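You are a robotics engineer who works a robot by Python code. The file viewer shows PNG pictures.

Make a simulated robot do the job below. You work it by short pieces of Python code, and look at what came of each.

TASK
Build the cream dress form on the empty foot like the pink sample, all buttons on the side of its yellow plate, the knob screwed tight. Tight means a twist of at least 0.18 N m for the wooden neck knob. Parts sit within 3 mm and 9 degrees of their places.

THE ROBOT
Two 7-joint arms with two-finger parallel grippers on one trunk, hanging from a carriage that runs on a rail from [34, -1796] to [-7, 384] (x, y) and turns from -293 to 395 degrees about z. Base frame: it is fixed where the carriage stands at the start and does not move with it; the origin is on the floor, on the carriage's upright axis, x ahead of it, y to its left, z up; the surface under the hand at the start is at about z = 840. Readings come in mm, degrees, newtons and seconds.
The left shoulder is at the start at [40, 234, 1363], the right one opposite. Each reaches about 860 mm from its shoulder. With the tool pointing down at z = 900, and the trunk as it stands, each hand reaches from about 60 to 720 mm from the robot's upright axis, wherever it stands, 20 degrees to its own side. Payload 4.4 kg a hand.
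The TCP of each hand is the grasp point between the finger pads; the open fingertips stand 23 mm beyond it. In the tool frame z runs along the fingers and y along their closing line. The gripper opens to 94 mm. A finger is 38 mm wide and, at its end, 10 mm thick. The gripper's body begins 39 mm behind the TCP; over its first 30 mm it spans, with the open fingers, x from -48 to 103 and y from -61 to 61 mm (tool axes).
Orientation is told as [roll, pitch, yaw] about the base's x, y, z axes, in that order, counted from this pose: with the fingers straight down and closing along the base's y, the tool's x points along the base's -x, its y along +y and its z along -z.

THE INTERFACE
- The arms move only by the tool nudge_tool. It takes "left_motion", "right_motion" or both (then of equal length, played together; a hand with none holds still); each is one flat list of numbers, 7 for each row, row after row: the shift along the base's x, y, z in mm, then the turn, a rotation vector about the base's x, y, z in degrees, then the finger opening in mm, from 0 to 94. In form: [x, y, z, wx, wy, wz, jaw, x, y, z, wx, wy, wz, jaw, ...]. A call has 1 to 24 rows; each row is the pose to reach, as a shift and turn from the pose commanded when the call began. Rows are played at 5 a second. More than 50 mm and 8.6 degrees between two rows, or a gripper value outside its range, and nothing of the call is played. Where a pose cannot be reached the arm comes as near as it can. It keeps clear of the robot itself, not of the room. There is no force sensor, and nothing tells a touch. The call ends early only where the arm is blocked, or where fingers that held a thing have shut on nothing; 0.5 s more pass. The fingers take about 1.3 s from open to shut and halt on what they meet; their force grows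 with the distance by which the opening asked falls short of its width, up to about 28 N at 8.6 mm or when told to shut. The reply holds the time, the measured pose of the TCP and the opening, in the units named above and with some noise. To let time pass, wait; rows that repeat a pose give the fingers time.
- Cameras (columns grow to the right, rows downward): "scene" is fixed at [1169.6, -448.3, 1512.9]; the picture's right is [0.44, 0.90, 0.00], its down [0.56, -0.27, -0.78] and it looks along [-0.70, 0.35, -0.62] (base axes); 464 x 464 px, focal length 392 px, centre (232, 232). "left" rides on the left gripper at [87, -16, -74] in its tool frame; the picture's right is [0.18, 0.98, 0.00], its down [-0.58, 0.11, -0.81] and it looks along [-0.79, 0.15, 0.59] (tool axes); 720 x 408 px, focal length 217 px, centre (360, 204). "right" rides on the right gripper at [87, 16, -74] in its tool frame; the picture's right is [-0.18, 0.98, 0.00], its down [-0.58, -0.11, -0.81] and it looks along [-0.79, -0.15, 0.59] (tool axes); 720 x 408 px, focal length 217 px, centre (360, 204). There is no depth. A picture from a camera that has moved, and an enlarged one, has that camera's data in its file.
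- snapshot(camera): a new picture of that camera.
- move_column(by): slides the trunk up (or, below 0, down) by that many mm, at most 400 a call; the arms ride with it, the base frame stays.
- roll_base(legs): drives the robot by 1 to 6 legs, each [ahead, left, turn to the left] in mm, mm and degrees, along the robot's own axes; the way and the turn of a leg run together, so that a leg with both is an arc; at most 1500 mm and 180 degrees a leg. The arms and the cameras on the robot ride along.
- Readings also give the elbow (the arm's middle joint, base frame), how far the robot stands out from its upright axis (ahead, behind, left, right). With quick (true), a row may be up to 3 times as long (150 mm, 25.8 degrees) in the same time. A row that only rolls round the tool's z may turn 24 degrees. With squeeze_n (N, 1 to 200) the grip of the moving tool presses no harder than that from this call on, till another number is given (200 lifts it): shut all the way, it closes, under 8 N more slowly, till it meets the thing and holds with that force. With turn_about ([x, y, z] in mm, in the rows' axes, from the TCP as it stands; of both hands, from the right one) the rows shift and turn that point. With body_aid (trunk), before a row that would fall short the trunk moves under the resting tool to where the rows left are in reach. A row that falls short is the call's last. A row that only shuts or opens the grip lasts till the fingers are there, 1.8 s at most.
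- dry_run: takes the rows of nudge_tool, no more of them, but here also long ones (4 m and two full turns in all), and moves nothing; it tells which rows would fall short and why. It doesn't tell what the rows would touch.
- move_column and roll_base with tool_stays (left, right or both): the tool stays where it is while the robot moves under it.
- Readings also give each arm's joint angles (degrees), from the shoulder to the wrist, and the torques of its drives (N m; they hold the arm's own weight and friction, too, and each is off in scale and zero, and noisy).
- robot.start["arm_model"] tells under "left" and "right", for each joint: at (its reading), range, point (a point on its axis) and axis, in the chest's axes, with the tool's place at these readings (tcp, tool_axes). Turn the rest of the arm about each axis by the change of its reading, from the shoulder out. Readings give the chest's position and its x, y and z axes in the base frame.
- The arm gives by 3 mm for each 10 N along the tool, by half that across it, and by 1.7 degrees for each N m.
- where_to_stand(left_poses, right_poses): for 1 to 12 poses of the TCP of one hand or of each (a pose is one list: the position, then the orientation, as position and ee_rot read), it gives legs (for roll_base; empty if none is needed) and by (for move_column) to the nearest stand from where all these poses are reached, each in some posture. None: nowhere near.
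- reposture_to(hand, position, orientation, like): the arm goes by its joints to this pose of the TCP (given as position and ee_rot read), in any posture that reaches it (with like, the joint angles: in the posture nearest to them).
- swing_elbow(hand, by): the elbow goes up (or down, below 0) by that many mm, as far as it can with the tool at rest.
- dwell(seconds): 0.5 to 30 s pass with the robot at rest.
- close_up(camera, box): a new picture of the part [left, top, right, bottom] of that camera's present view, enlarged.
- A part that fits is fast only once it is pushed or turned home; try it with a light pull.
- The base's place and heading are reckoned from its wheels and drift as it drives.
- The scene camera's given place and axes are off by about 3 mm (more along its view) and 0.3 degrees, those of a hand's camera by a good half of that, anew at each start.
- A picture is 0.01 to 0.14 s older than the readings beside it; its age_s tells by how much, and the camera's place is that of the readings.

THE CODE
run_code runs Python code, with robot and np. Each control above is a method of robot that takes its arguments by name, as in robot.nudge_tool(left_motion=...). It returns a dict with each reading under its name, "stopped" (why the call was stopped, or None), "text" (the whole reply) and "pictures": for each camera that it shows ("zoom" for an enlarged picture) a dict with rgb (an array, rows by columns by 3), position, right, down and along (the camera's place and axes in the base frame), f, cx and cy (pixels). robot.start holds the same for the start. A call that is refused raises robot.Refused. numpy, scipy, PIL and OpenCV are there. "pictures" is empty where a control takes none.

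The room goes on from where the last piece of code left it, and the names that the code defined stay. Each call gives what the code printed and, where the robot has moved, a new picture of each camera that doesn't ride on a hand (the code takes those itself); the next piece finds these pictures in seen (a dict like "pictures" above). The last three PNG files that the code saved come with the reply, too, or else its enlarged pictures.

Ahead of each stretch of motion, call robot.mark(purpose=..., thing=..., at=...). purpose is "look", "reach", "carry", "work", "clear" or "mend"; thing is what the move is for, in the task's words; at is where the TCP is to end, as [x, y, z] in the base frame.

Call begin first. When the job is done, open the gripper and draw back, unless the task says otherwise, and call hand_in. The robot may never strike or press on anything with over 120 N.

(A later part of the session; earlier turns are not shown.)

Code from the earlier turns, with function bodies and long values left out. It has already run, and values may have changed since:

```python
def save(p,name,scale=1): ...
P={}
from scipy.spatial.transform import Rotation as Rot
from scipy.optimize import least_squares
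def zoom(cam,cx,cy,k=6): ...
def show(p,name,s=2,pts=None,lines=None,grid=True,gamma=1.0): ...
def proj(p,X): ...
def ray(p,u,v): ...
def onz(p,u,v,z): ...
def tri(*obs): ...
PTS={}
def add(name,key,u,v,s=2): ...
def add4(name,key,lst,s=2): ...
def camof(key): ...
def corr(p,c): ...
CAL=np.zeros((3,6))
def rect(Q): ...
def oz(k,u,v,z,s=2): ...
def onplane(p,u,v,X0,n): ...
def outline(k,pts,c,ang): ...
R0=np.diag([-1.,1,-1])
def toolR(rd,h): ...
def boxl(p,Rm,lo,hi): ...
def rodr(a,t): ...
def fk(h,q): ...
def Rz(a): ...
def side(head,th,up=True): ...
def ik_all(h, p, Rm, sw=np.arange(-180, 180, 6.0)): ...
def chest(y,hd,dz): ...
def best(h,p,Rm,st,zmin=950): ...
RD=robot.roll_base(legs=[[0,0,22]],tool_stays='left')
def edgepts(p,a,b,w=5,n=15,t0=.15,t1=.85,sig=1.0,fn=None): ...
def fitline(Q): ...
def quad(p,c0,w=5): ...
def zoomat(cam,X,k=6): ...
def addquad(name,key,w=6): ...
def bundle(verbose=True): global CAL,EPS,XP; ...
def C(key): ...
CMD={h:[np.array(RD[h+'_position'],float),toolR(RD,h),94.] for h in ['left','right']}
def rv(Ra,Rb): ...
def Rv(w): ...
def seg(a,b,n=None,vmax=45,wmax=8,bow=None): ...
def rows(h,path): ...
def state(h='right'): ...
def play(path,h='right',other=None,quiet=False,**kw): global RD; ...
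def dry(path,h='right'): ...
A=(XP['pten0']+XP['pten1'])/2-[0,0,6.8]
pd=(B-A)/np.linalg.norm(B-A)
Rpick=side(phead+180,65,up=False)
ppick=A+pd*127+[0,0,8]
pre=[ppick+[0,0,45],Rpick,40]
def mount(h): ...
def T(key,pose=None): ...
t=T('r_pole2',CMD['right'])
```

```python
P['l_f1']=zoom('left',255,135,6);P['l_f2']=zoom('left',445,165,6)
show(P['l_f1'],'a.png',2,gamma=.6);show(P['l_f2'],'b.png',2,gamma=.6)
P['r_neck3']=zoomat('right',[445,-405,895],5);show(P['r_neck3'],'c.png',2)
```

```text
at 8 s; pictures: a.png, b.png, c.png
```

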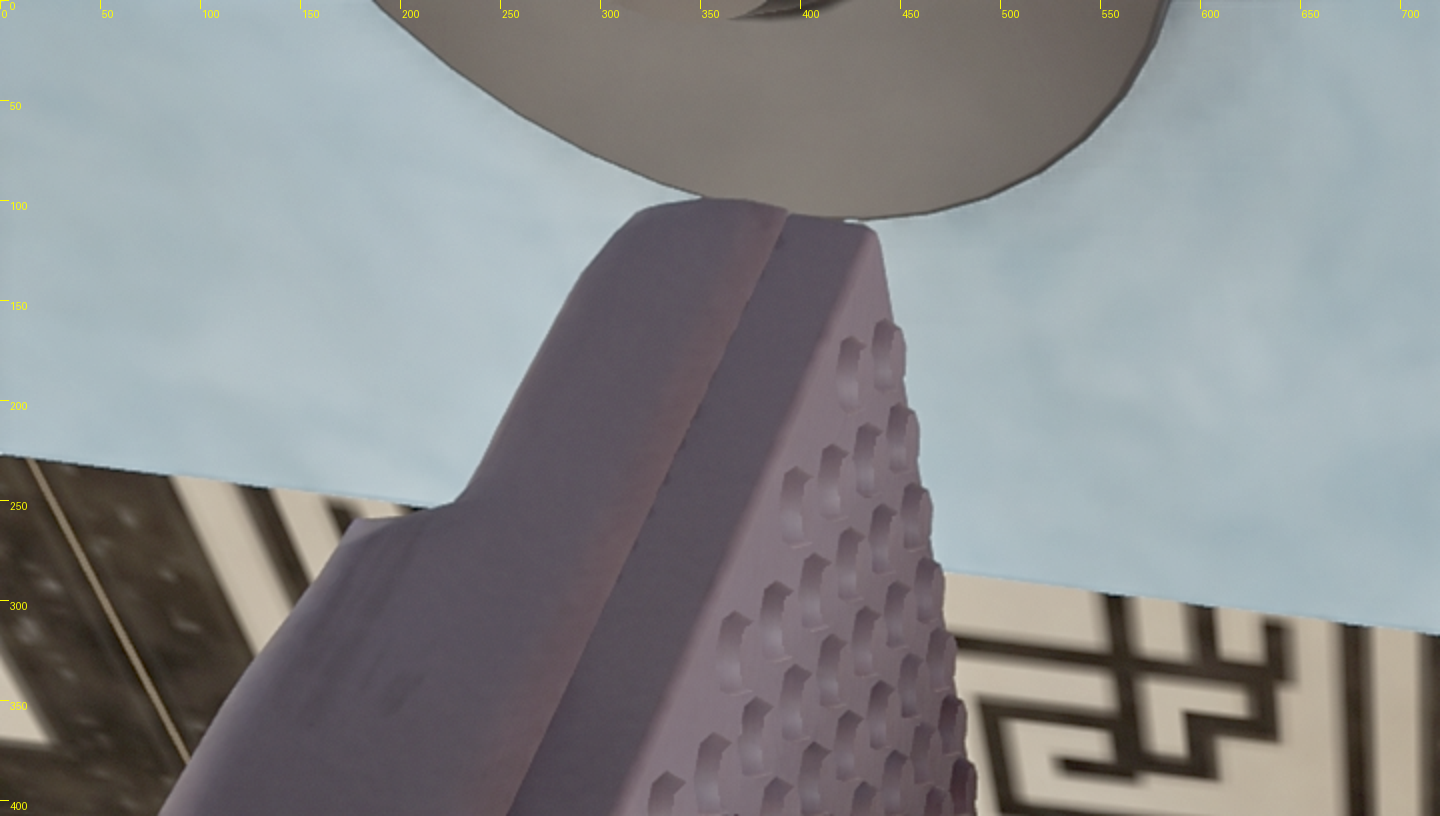

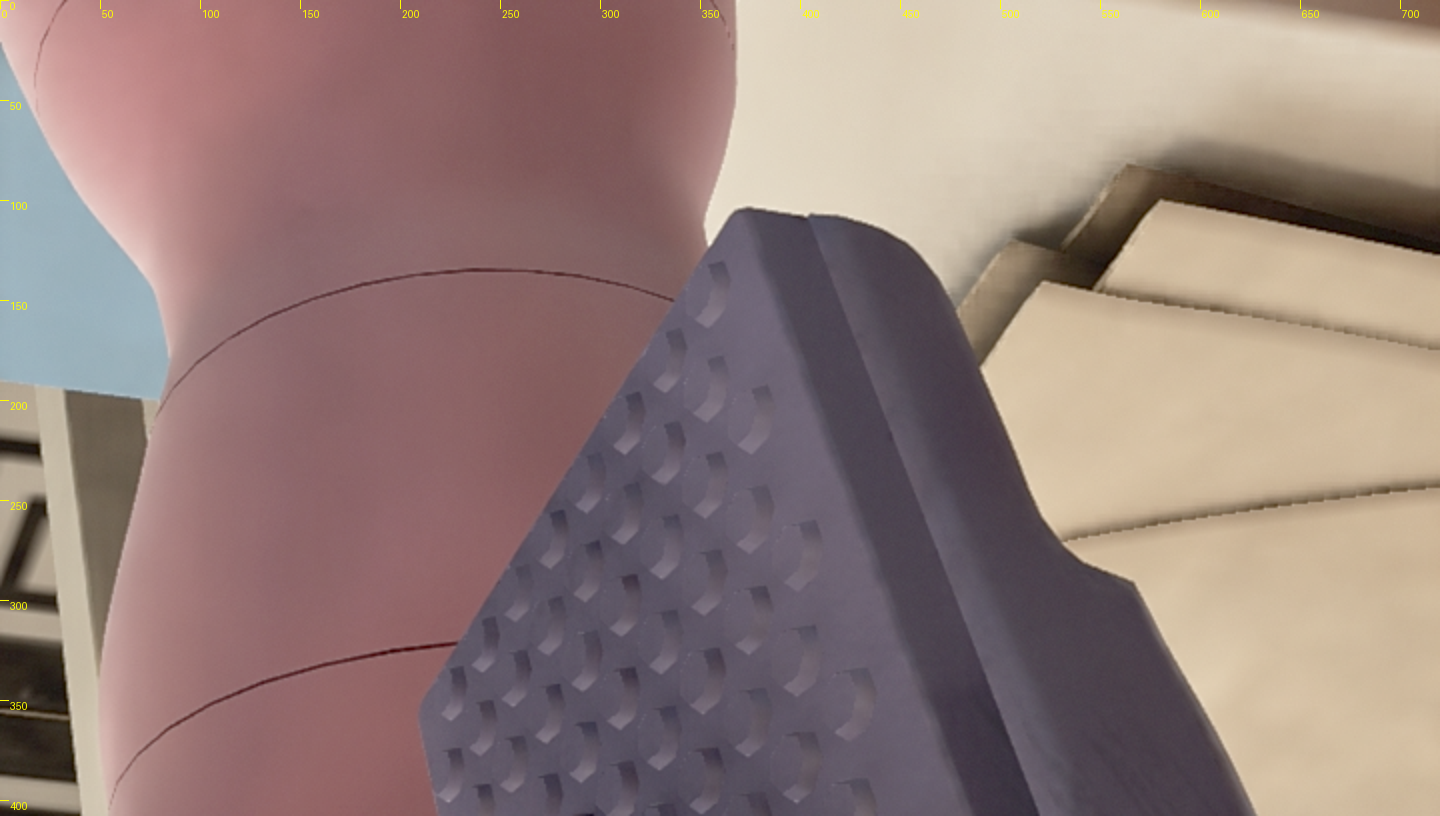

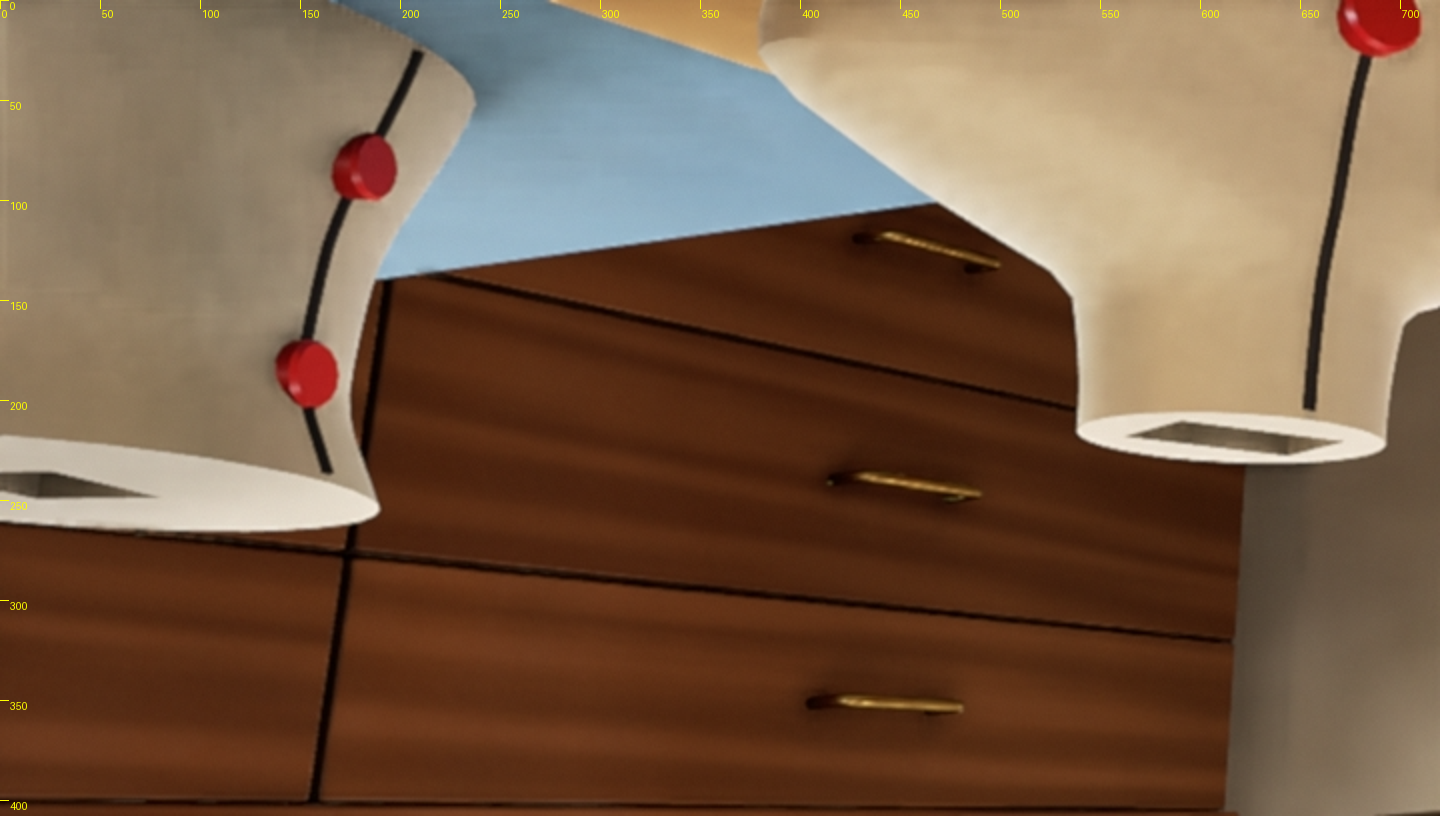

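```python
add4('neck','r_neck3',[(1288,455),(1126,436),(1183,422),(1343,442)])
add4('waist','s_waist',quad(P['s_waist'],np.array([(401,333),(482,335),(468,368),(386,366)])/2,3),s=1)
add4('waist','r_neck3',[(40,498),None,(50,472),(160,497)]);add('waist1','r_neck2',221,505)
add4('pten','r_pole2',[(710,686),(838,670)])
FING=[('r_pole2',280,404,-1,40.1),('r_pole2',903,306,1,40.1),('l_f1',876,226,-1,94),('l_f2',740,208,1,94)]
def Tn(key):
    h='right' if key[0]=='r' else 'left';q=dict(P[key]);q['position'],q['right'],q['down'],q['along']=mount(h);return q
def bundle(verbose=True):
    global CAL,XP,EPS
    names=[n for n in PTS if len(PTS[n])>1]
    X0=np.array([tri(*[(P[k],u,v) for k,u,v in PTS[n]])[0] for n in names])
    keys=sorted({k for n in names for k,_,_ in PTS[n]})
    gs=sorted({tuple(P[k]['position']) for k in keys if k[0]!='s'})
    sig=np.array([[3,3,5,.3,.3,.3],[1.7,1.7,2.5,.17,.17,.17],[1.7,1.7,2.5,.17,.17,.17]])
    ob={k:[(i,u,v) for i,n in enumerate(names) for kk,u,v in PTS[n] if kk==k] for k in keys}
    ob={k:(np.array([o[0] for o in v]),np.array([o[1:] for o in v])) for k,v in ob.items()}
    def f(x):
        cal=x[:18].reshape(3,6);e=x[18:18+6*len(gs)].reshape(-1,6);X=x[18+6*len(gs):].reshape(-1,3);ff=X[-1]
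        res=[(cal/sig).ravel(),(e/np.array([.6,.6,.6,.1,.1,.1])).ravel(),(ff-[18,1,22.5])/.7]
        for k,u,v,s,j in FING: res.append((proj(corr(Tn(k),cal[camof(k)]),[ff[0],s*(j/2+ff[1]),ff[2]])-[u/2,v/2])/3)
        for k in keys:
            cam=corr(P[k],cal[camof(k)]+(e[gs.index(tuple(P[k]['position']))] if k[0]!='s' else 0))
            res.append(((proj(cam,X[ob[k][0]])-ob[k][1])/0.6).ravel())
        return np.concatenate(res)
    s=least_squares(f,np.concatenate([np.zeros(18+6*len(gs)),X0.ravel(),[18,1,22.5]]),loss='soft_l1',f_scale=2)
    CAL=s.x[:18].reshape(3,6);XP=dict(zip(names,s.x[18+6*len(gs):].reshape(-1,3)));EPS=dict(zip(gs,s.x[18:18+6*len(gs)].reshape(-1,6)))
    if verbose: print('cost',s.cost,len(s.fun),s.x[-3:]);print(CAL);print(np.array(list(EPS.values())))
bundle()
for n in ['sock','hip','bust','neck','waist']: print(n,rect([XP[f'{n}{i}'] for i in range(4)]))
A=(XP['pten0']+XP['pten1'])/2-[0,0,6.8];B=(XP['ptop0']+XP['ptop1'])/2-[0,0,4.8];print(A,B,np.linalg.norm(B-A),XP['bc'],XP['stud'])
pd=(B-A)/np.linalg.norm(B-A);phead=np.degrees(np.arctan2(pd[1],pd[0]));print(phead,A+pd*127)
def tcp_of(key):
    h='right' if key[0]=='r' else 'left';m=mount(h);p=P[key]
    Rm=np.array([p['right'],p['down'],p['along']]).T@np.array(m[1:]);Rm=Rot.from_matrix(Rm).as_matrix()
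    return p['position']-Rm@m[0],Rm
for k in ['r2','r_pole2']: print(tcp_of(k)[0]-CMD['right'][0],rv(tcp_of(k)[1],CMD['right'][1]))
```

```text
cost 27.155513104663967 233 [18.04  1.04 22.54]
[[-0.35 -0.1  -0.81 -0.13  0.39 -0.12]
 [ 1.66  0.39 -0.88  0.08  0.02  0.03]
 [ 1.33 -0.53 -1.31 -0.07  0.12 -0.12]]
[[-0.06 -0.31 -0.09  0.05 -0.01  0.01]
 [ 0.04 -0.02 -0.49 -0.02 -0.03  0.02]
 [-0.2   0.31  0.57 -0.03  0.07 -0.04]
 [-0.03 -0.02 -0.08  0.01 -0.02 -0.03]]
sock (array([624.12,  92.49, 881.21]), np.float64(20.57), np.float64(30.42), np.float64(14.52), np.float64(-59.66))
hip (array([ 603.7 , -251.14,  899.28]), np.float64(16.59), np.float64(111.38), np.float64(10.55), np.float64(21.53))
bust (array([620.84, -64.24, 886.24]), np.float64(16.65), np.float64(100.32), np.float64(10.71), np.float64(10.12))
neck (array([ 509.54, -406.92,  904.18]), np.float64(16.67), np.float64(109.36), np.float64(10.73), np.float64(19.94))
waist (array([ 365.88, -398.84,  896.34]), np.float64(17.06), np.float64(58.78), np.float64(9.6), np.float64(-29.95))
[ 683.19 -437.28  874.03] [ 677.48 -139.96  873.9 ] 297.37746272900756 [ 726.43 -117.91  849.28] [ 677.56 -126.26  874.25]
91.10039611764688 [ 680.75 -310.3   873.98]
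[-1.99 -0.83  0.32] [ 0.11  0.   -0.13]
[-1.48 -0.58  1.91] [ 0.06 -0.01 -0.03]
at 8 s; pictures: none, as the robot has not moved
```

```python
CMD['right'][0]=CMD['right'][0]+[-1.9,-.5,1.1]
ppick=A+pd*126+[0,0,8.3]
g=[ppick,Rpick,40]
play(seg(CMD['right'],g,n=3)+[[ppick,Rpick,0]])
P['r3']=robot.snapshot(camera='right')['pictures']['right'];show(C('r3'),'a.png',2)
P['s3']=zoomat('scene',ppick+[0,20,10],3);show(C('s3'),'b.png',2,pts=[XP[k] for k in ['pten0','pten1','ptop0','ptop1']],gamma=.8)
```

```text
right t 9.4 stop None pos [682.1, -310.1, 883.2] err [1.33 1.2  0.92] [ 0.2   0.09 -0.17] jaw 15.4
   q [37.9, 42.2, -46.9, 54.9, 35.8, -83.4, 119.1] tau [17.69, 10.55, 5.69, 3.8, -0.41, -0.17, -0.01] elbow [394.0, -347.1, 1146.8] chest z 1364.3
at 9 s; pictures: scene, a.png, b.png
```

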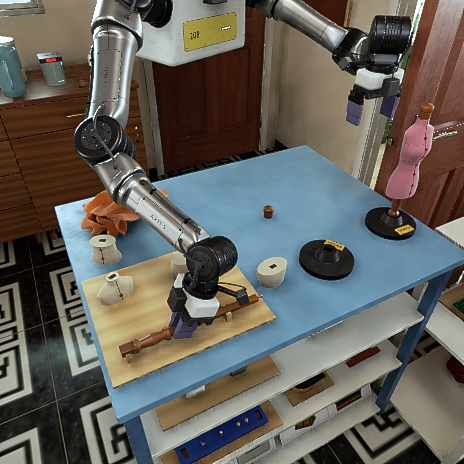

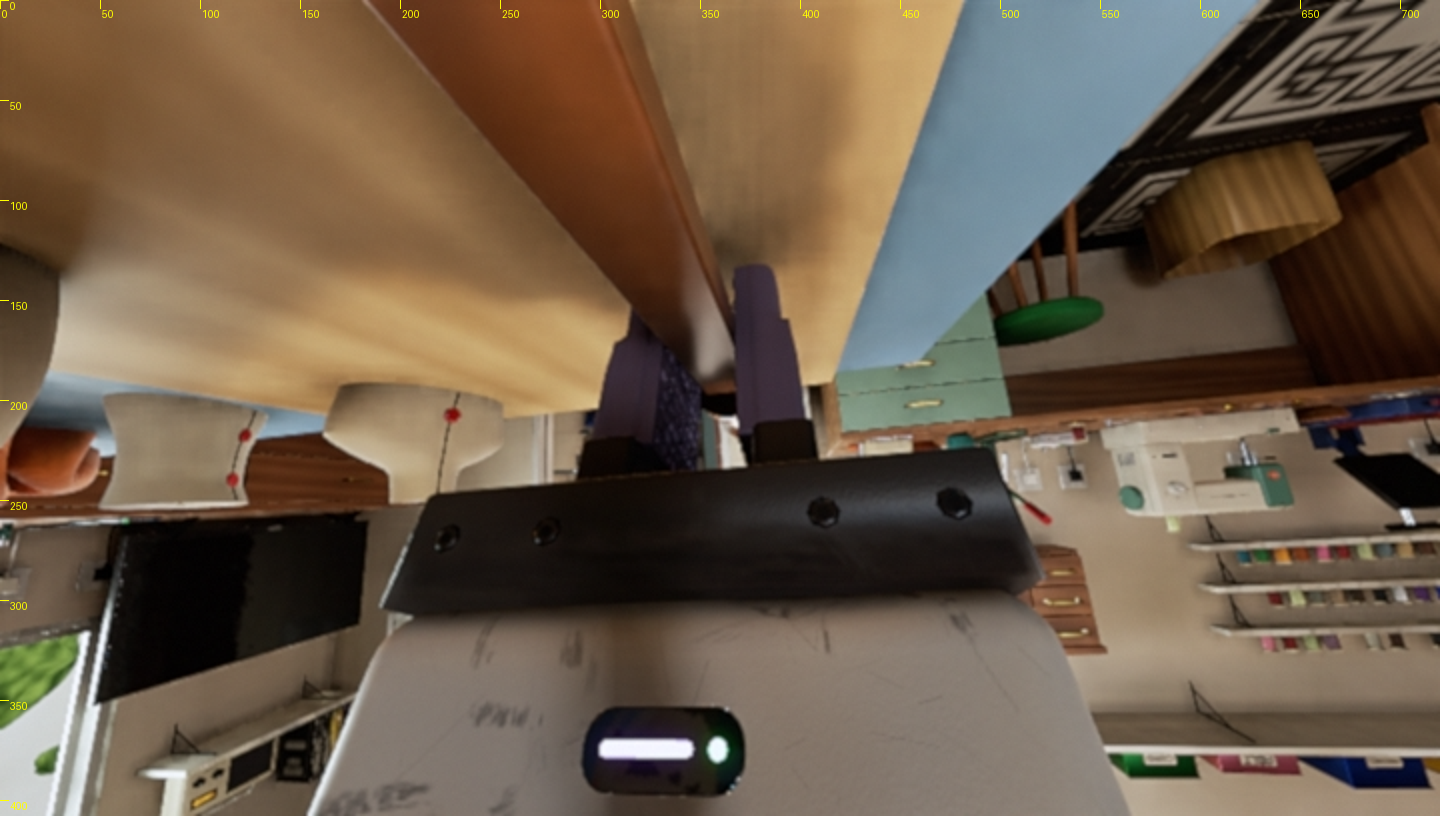

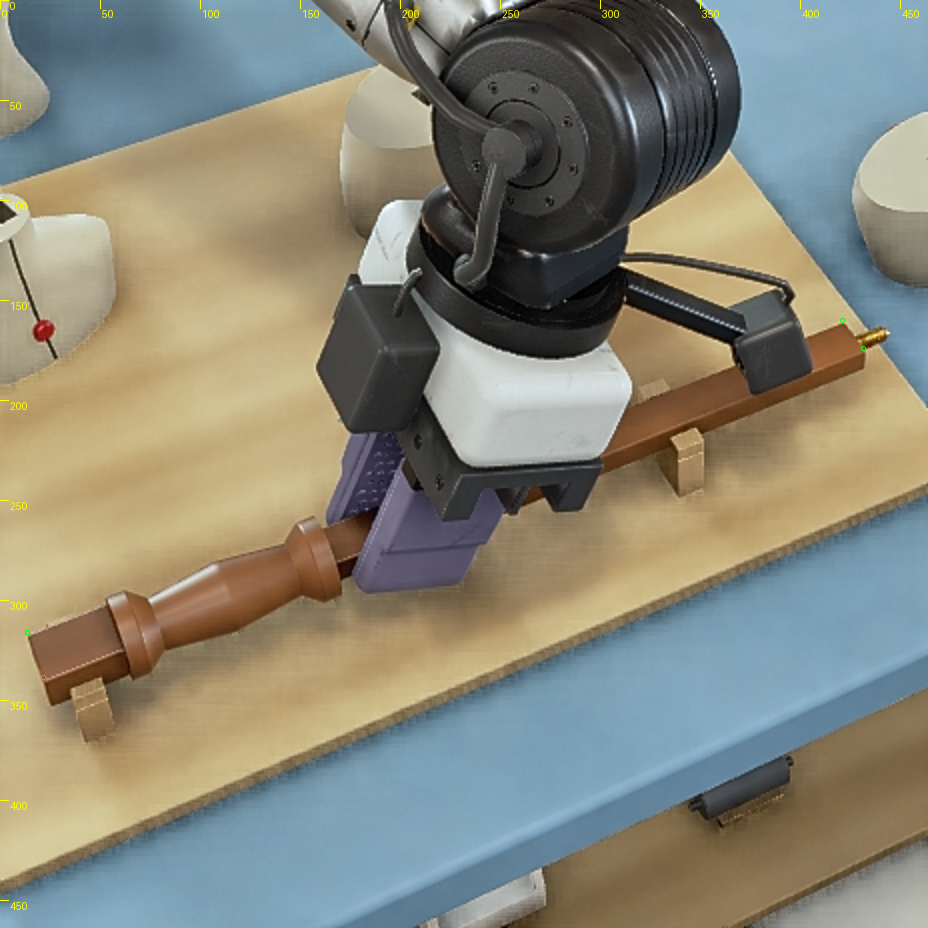

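```python
def flow(wps,h='right',vmax=45,wmax=8,sm=0.6,start=None):
    # waypoints: [p,R,jaw] or [p,R,jaw,vmax]; rounded corners, resampled to rows
    a=start or CMD[h];ts=[0];ps=[np.array(a[0],float)];qs=[Rot.from_matrix(a[1]).as_quat()];js=[a[2]]
    for b in wps:
        v=b[3] if len(b)>3 else vmax
        w=rv(b[1],a[1]);d=np.array(b[0],float)-a[0];Tt=max(np.linalg.norm(d)/v,np.linalg.norm(w)/wmax,.3);t0=ts[-1]
        for t in np.linspace(0,1,41)[1:]:
            ts.append(t0+Tt*t);ps.append(a[0]+d*t);q=Rot.from_matrix(Rv(w*t)@a[1]).as_quat();qs.append(q*np.sign(q@qs[-1]));js.append(a[2]+(b[2]-a[2])*t)
        a=[np.array(b[0],float),b[1],b[2]]
    Y=np.c_[ps,qs,js];n=int(np.ceil(ts[-1]));out=[]
    for i in range(1,n+1):
        t=ts[-1]*i/n;hw=min(sm*2,t,ts[-1]-t);tt=t+np.linspace(-hw,hw,21)
        y=np.array([np.interp(tt,ts,Y[:,k]).mean() for k in range(8)])
        out.append([y[:3],Rot.from_quat(y[3:7]).as_matrix(),float(np.clip(y[7],0,94))])
    return out
def hd(a): return np.array([np.cos(np.radians(a)),np.sin(np.radians(a)),0])
Z=np.array([0,0,1.])
SC=rect([XP[f'sock{i}'] for i in range(4)])[0];FH=120.35
CMD['right'][0]=CMD['right'][0]+[.9,.7,.5]
g=CMD['right'];tenT=g[1].T@(A-g[0]);print(tenT)
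Rpl=side(FH,25);ppl=SC+6*Z-Rpl@tenT
Rmid=Rv(rv(Rpl,Rpick)*.6)@Rpick
path=flow([[g[0]+40*Z,Rpick,0,20],[[655,-100,1050],Rmid,0],[ppl+35*Z,Rpl,0],[ppl,Rpl,0,15]])
for p,Rm,j in path: print(p,p+Rm@tenT)
dry(path)
```

```text
[-111.12   -0.97   61.46]
[ 681.67 -310.6   901.65] [ 683.19 -437.28  892.9 ]
[ 680.68 -302.79  920.03] [ 683.22 -429.08  906.97]
[ 678.38 -284.62  937.75] [ 683.12 -409.41  914.69]
[ 674.94 -257.41  954.91] [ 682.47 -378.4   917.1 ]
[ 671.35 -229.12  972.  ] [ 681.13 -344.26  919.35]
[ 667.77 -200.83  989.09] [ 679.07 -308.28  922.37]
[ 664.19 -172.54 1006.18] [ 676.26 -270.6   926.4 ]
[ 660.6  -144.25 1023.27] [ 672.69 -231.37  931.67]
[ 656.84 -114.95 1038.43] [ 668.18 -189.77  936.46]
[ 652.51  -82.34 1047.28] [ 662.36 -143.72  936.55]
[ 647.59  -46.35 1049.68] [655.22 -93.39 931.97]
[ 642.42   -8.98 1049.46] [647.16 -41.02 926.67]
[ 637.26   28.38 1049.23] [638.47  11.75 923.34]
[ 632.73   61.19 1047.31] [630.36  58.2  920.38]
[ 630.09   80.24 1040.26] [625.47  85.15 913.45]
[ 629.38   85.44 1028.04] [624.12  92.49 901.36]
[ 629.38   85.44 1013.89] [624.12  92.49 887.21]
every row is in reach
at 9 s; pictures: scene
```

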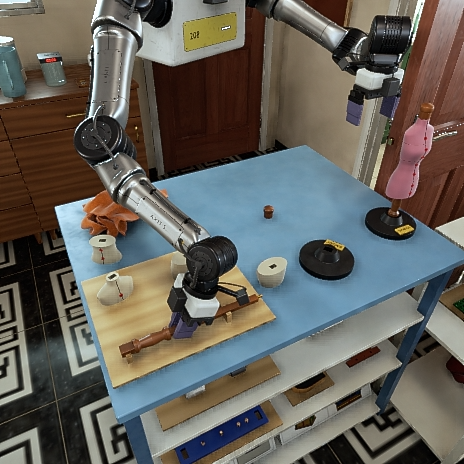

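```python
robot.mark(purpose='carry',thing='pole of the cream dress form',at=[float(x) for x in ppl-30*Z])
play(path)
P['s_t']=zoomat('scene',SC+25*Z);P['l_t']=zoomat('left',SC+25*Z);P['s_tt']=zoomat('scene',SC+160*Z,2.5)
U=hd(FH-90);V=hd(FH)
def rectl(c,a,b,u=None,v=None):
    u=U if u is None else u; v=V if v is None else v
    return [c+u*a/2*i+v*b/2*j for i,j in [(-1,1),(1,1),(1,-1),(-1,-1),(-1,1)]]
for k,n in [('s_t','a'),('l_t','b'),('s_tt','c')]:
    show(C(k),n+'.png',2,pts=rectl(SC,20.5,14.5)+rectl(SC+6*Z,20,14)+rectl(SC+303.5*Z,16,10),gamma=.6)
```

```text
right t 13.4 stop None pos [631.4, 86.6, 1012.2] err [ 2.02  1.16 -1.69] [ 0.02 -0.04 -0.24] jaw 15.4
   q [44.2, 15.2, -23.0, 48.1, 91.4, -91.0, 87.0] tau [22.19, 2.84, 3.9, 7.14, 0.97, -0.13, -0.07] elbow [412.3, -178.3, 1121.2] chest z 1362.9
at 13 s; pictures: scene, a.png, b.png, c.png
```

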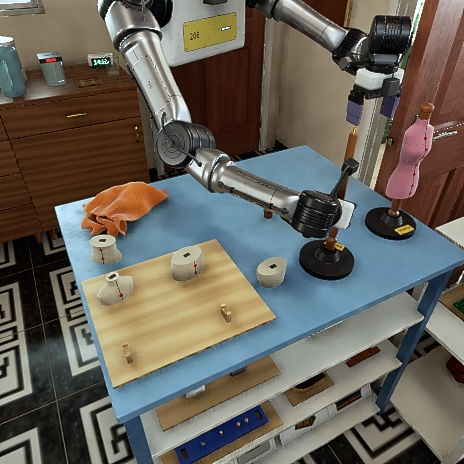

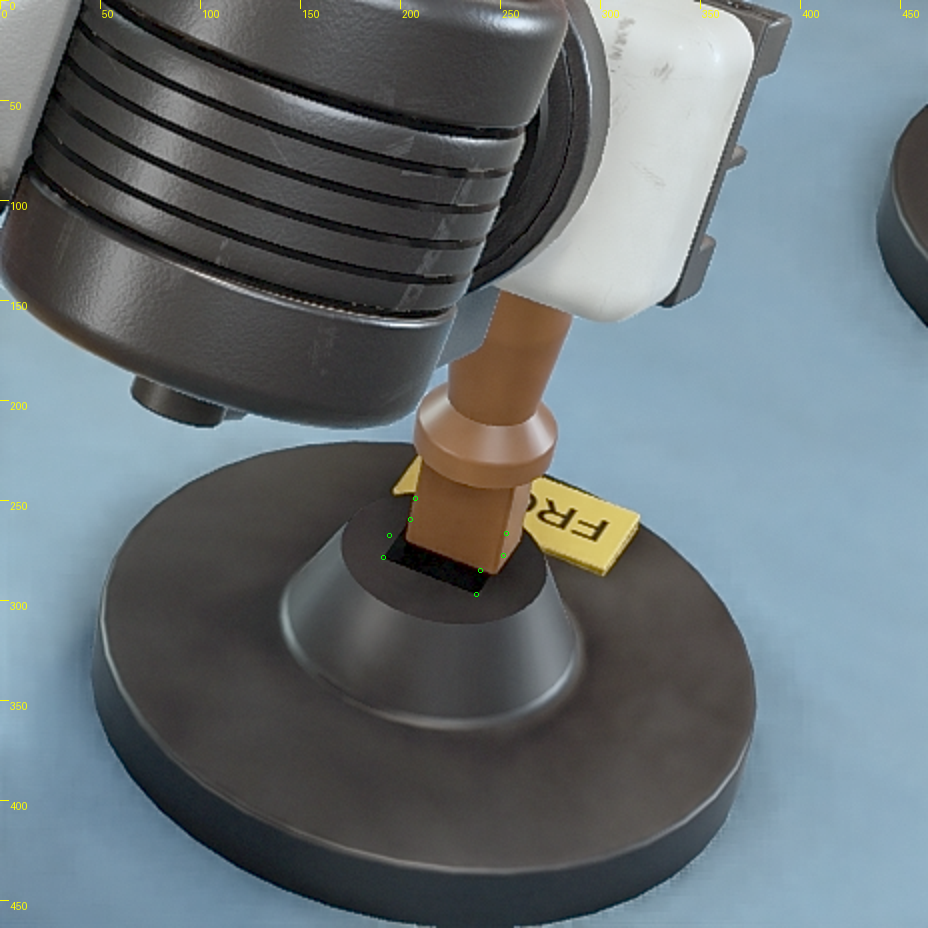

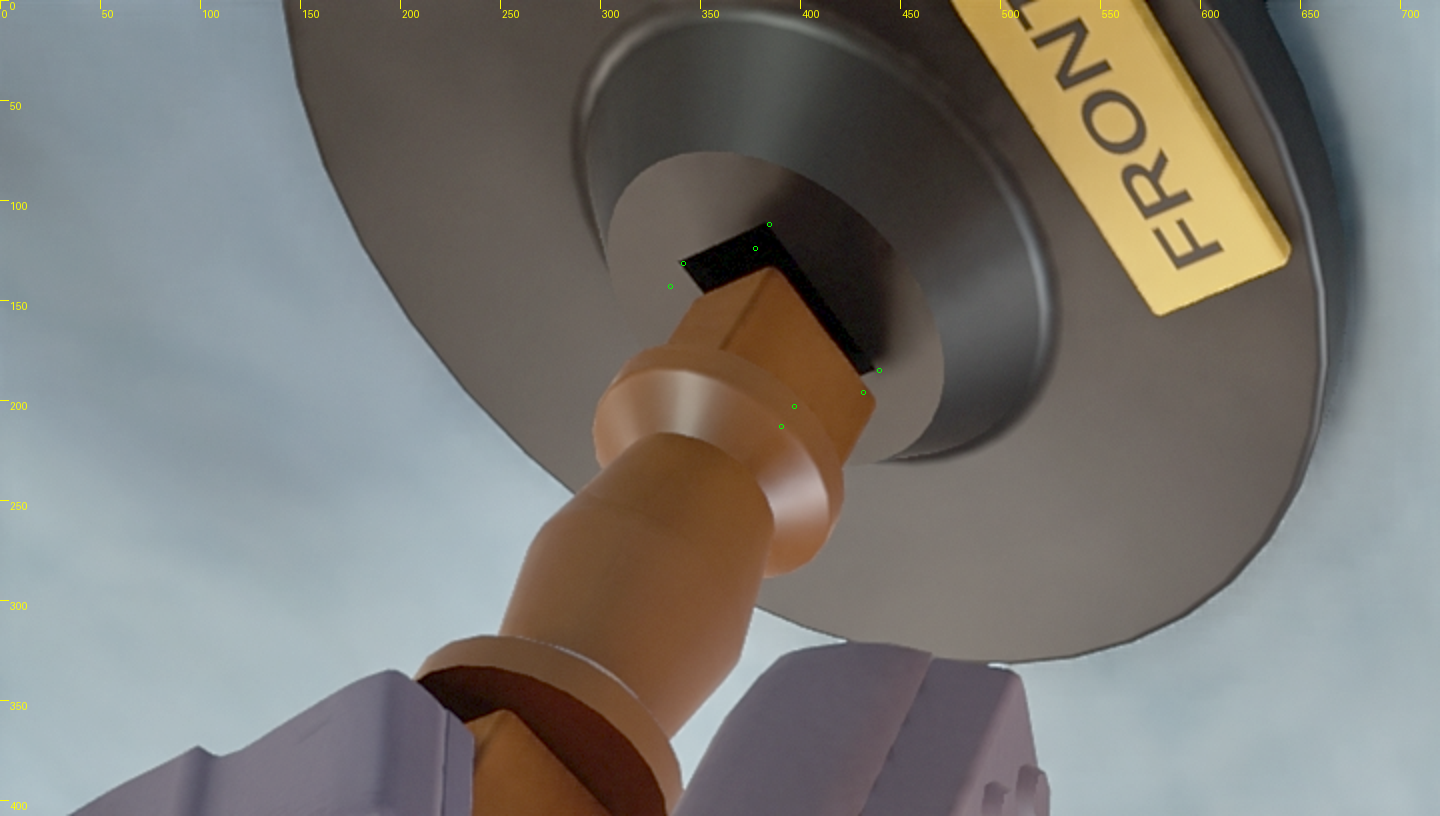

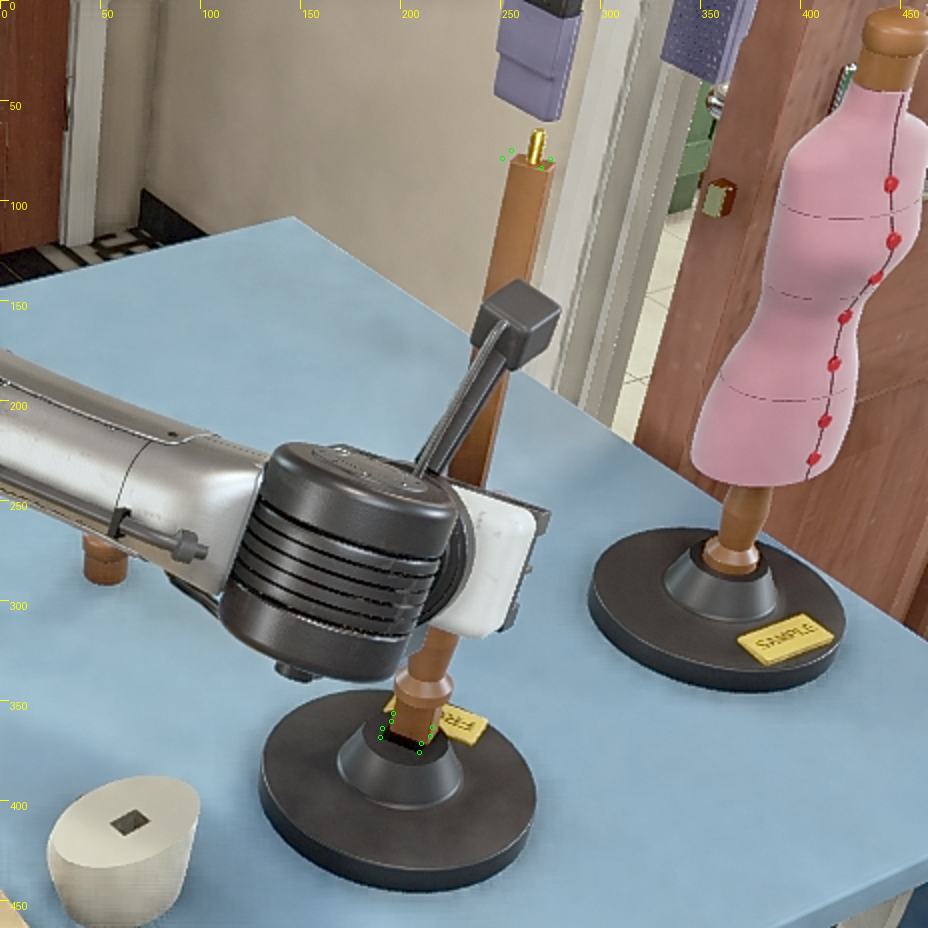

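```python
def fitrect(obs,c0,a0,b0,yaw0=None,ws=1.):
    yaw0=FH if yaw0 is None else yaw0
    def f(x):
        u,v=hd(x[3]-90),hd(x[3]);r=[]
        for p,i,j,px,py in obs: r+=list(proj(p,x[:3]+u*i*x[4]/2+v*j*x[5]/2)-[px/2,py/2])
        return r+[(x[4]-a0)*ws,(x[5]-b0)*ws]
    s=least_squares(f,[*c0,yaw0,a0,b0]);return s.x,np.abs(s.fun).max()
cs,cl=C('s_t'),C('l_t')
x,e=fitrect([(cs,-1,-1,406,542),(cs,1,-1,497,575),(cs,1,1,522,537),(cl,-1,1,775,267),(cl,1,1,880,404),(cl,-1,-1,695,301)],SC,20,14)
d=x[:3]-SC;print(x,e,'U,V,z',d@U,d@V,d[2])
P['l_top']=zoomat('left',SC+295*Z,4);P['s_top']=zoomat('scene',SC+295*Z)
for k,n in [('s_top','a'),('l_top','b')]:
    show(C(k),n+'.png',2,pts=rectl(x[:3]+297.4*Z,16,10)+[x[:3]+311.2*Z],gamma=.8)
```

```text
[626.05  94.61 886.58 121.34  19.76  13.37] 1.4995564055474233 U,V,z 2.74014859631223 0.8515289977101232 5.3744894266043275
at 13 s; pictures: a.png, b.png
```

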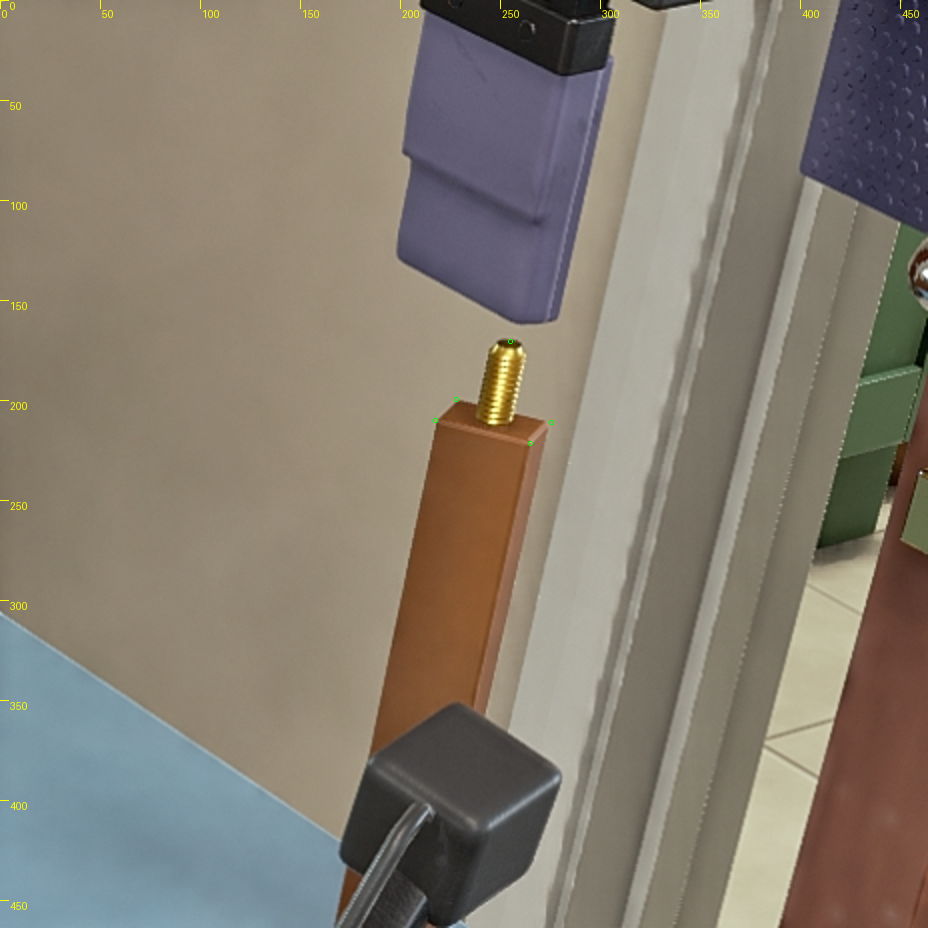

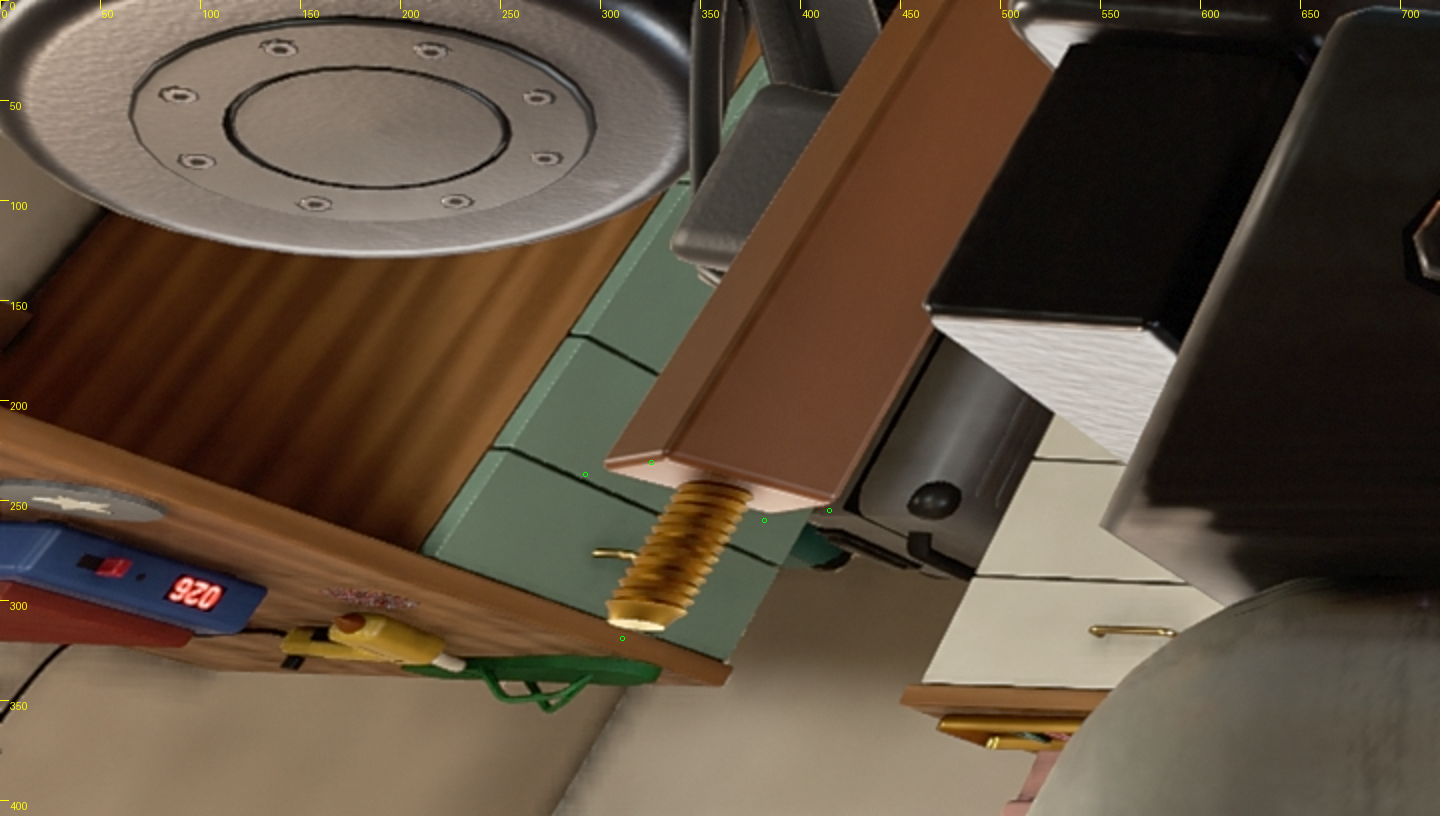

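```python
def rel(d,w=None,j=None,n=None,h='right',about=None,**kw):
    a=CMD[h];Rm=a[1] if w is None else Rv(w)@a[1];p=a[0]+np.array(d,float)
    if about is not None and w is not None: p=p+Rv(w)@(a[0]-about)-(a[0]-about)
    play(seg(a,[p,Rm,a[2] if j is None else j],n),h,**kw)
rel(-2.74*U-.85*V-3.8*Z,n=2)
P['s_t']=zoomat('scene',SC+10*Z,10);P['l_t']=zoomat('left',SC+10*Z,9)
for k,n in [('s_t','a'),('l_t','b')]:
    show(C(k),n+'.png',2,pts=rectl(SC,20.5,14.5),gamma=.5)
```

```text
right t 14.3 stop None pos [629.5, 84.3, 1009.3] err [ 2.06  0.98 -0.79] [ 0.   -0.   -0.25] jaw 15.4
   q [43.6, 15.5, -22.9, 48.7, 91.4, -91.0, 87.0] tau [22.72, 2.28, 3.85, 7.25, 0.92, -0.09, -0.06] elbow [411.4, -182.7, 1117.7] chest z 1362.9
at 14 s; pictures: scene, a.png, b.png
```

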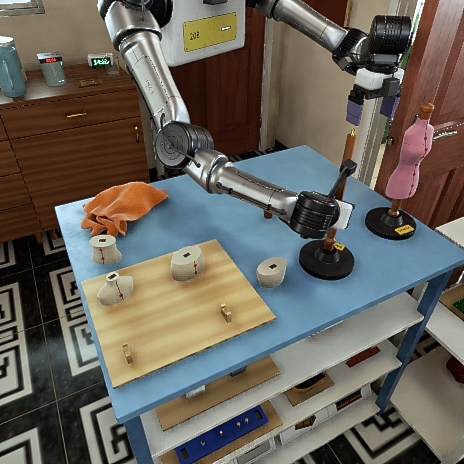

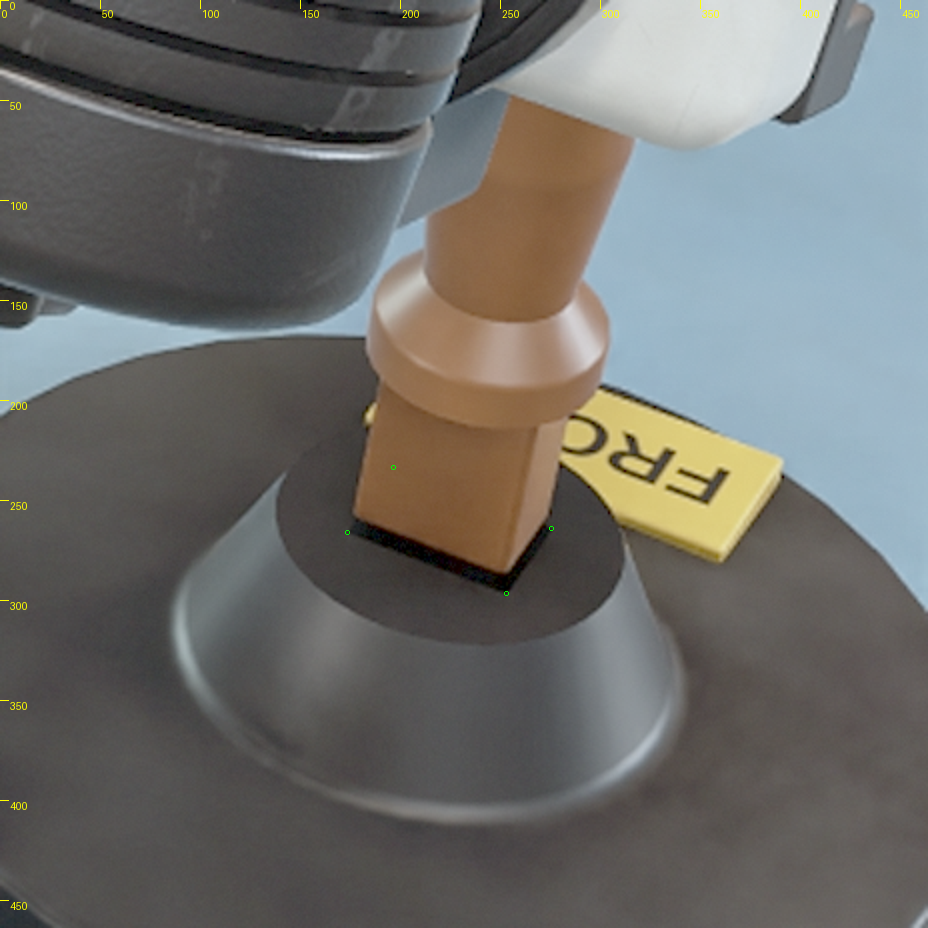

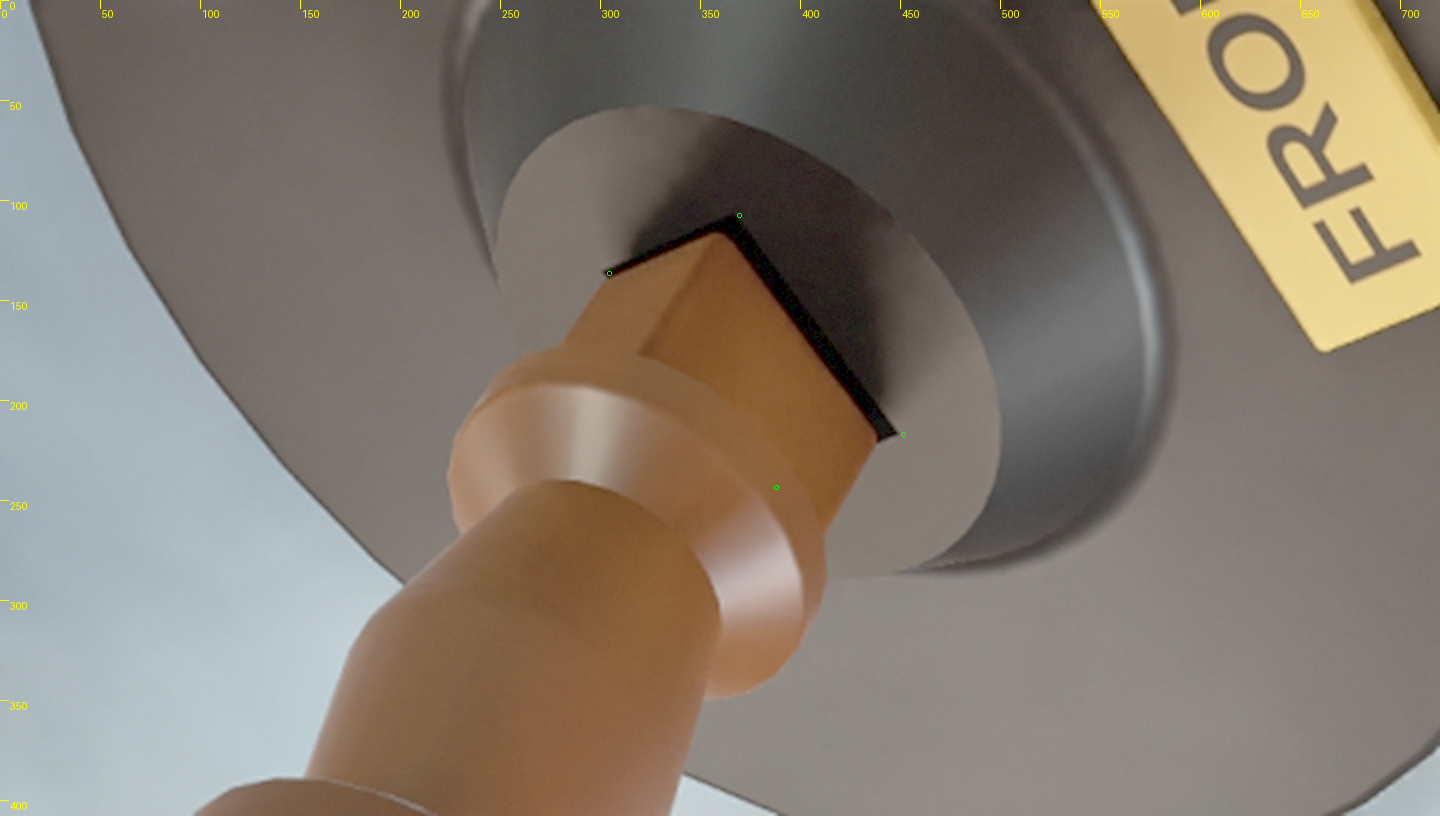

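```python
def force(base,h='right',rd=None):
    rd=rd or RD
    p,Rm,pts,axs=fk(h,rd[h+'_joint angles']);Rc=np.array(rd['chest axes']).T
    J=np.array([np.cross(a,(p-q)/1000) for q,a in zip(pts,axs)])@Rc.T
    dt=np.array(rd[h+'_joint torques'])-np.array(base[h+'_joint torques']);w=1/np.array([.5,.5,.25,.25,.07,.07,.07])
    return np.linalg.lstsq(J*w[:,None],dt*w,rcond=None)[0]
B0=RD
robot.mark(purpose='work',thing='pole into the socket of the empty foot',at=[float(x) for x in CMD['right'][0]-26*Z])
rel(-9*Z,n=4);print('F',force(B0))
P['s_t']=zoomat('scene',SC+10*Z,10);P['l_t']=zoomat('left',SC+10*Z,9)
def circ(c,r,n=32): return [c+r*hd(a) for a in np.linspace(0,360,n+1)]
for k,n in [('s_t','a'),('l_t','b')]:
    show(C(k),n+'.png',2,pts=rectl(SC,20.5,14.5)+circ(SC+17*Z,13.5),gamma=.5)
```

```text
right t 15.6 stop None pos [629.2, 82.8, 1001.6] err [ 1.76 -0.52  0.51] [ 0.39 -0.26 -0.26] jaw 15.4
   q [43.4, 15.2, -22.8, 47.4, 91.4, -90.7, 85.2] tau [21.0, 2.85, 3.68, 6.54, 0.68, -0.38, 0.14] elbow [407.5, -183.6, 1117.4] chest z 1362.9
F [-1.26 -1.7  -1.27]
at 16 s; pictures: scene, a.png, b.png
```

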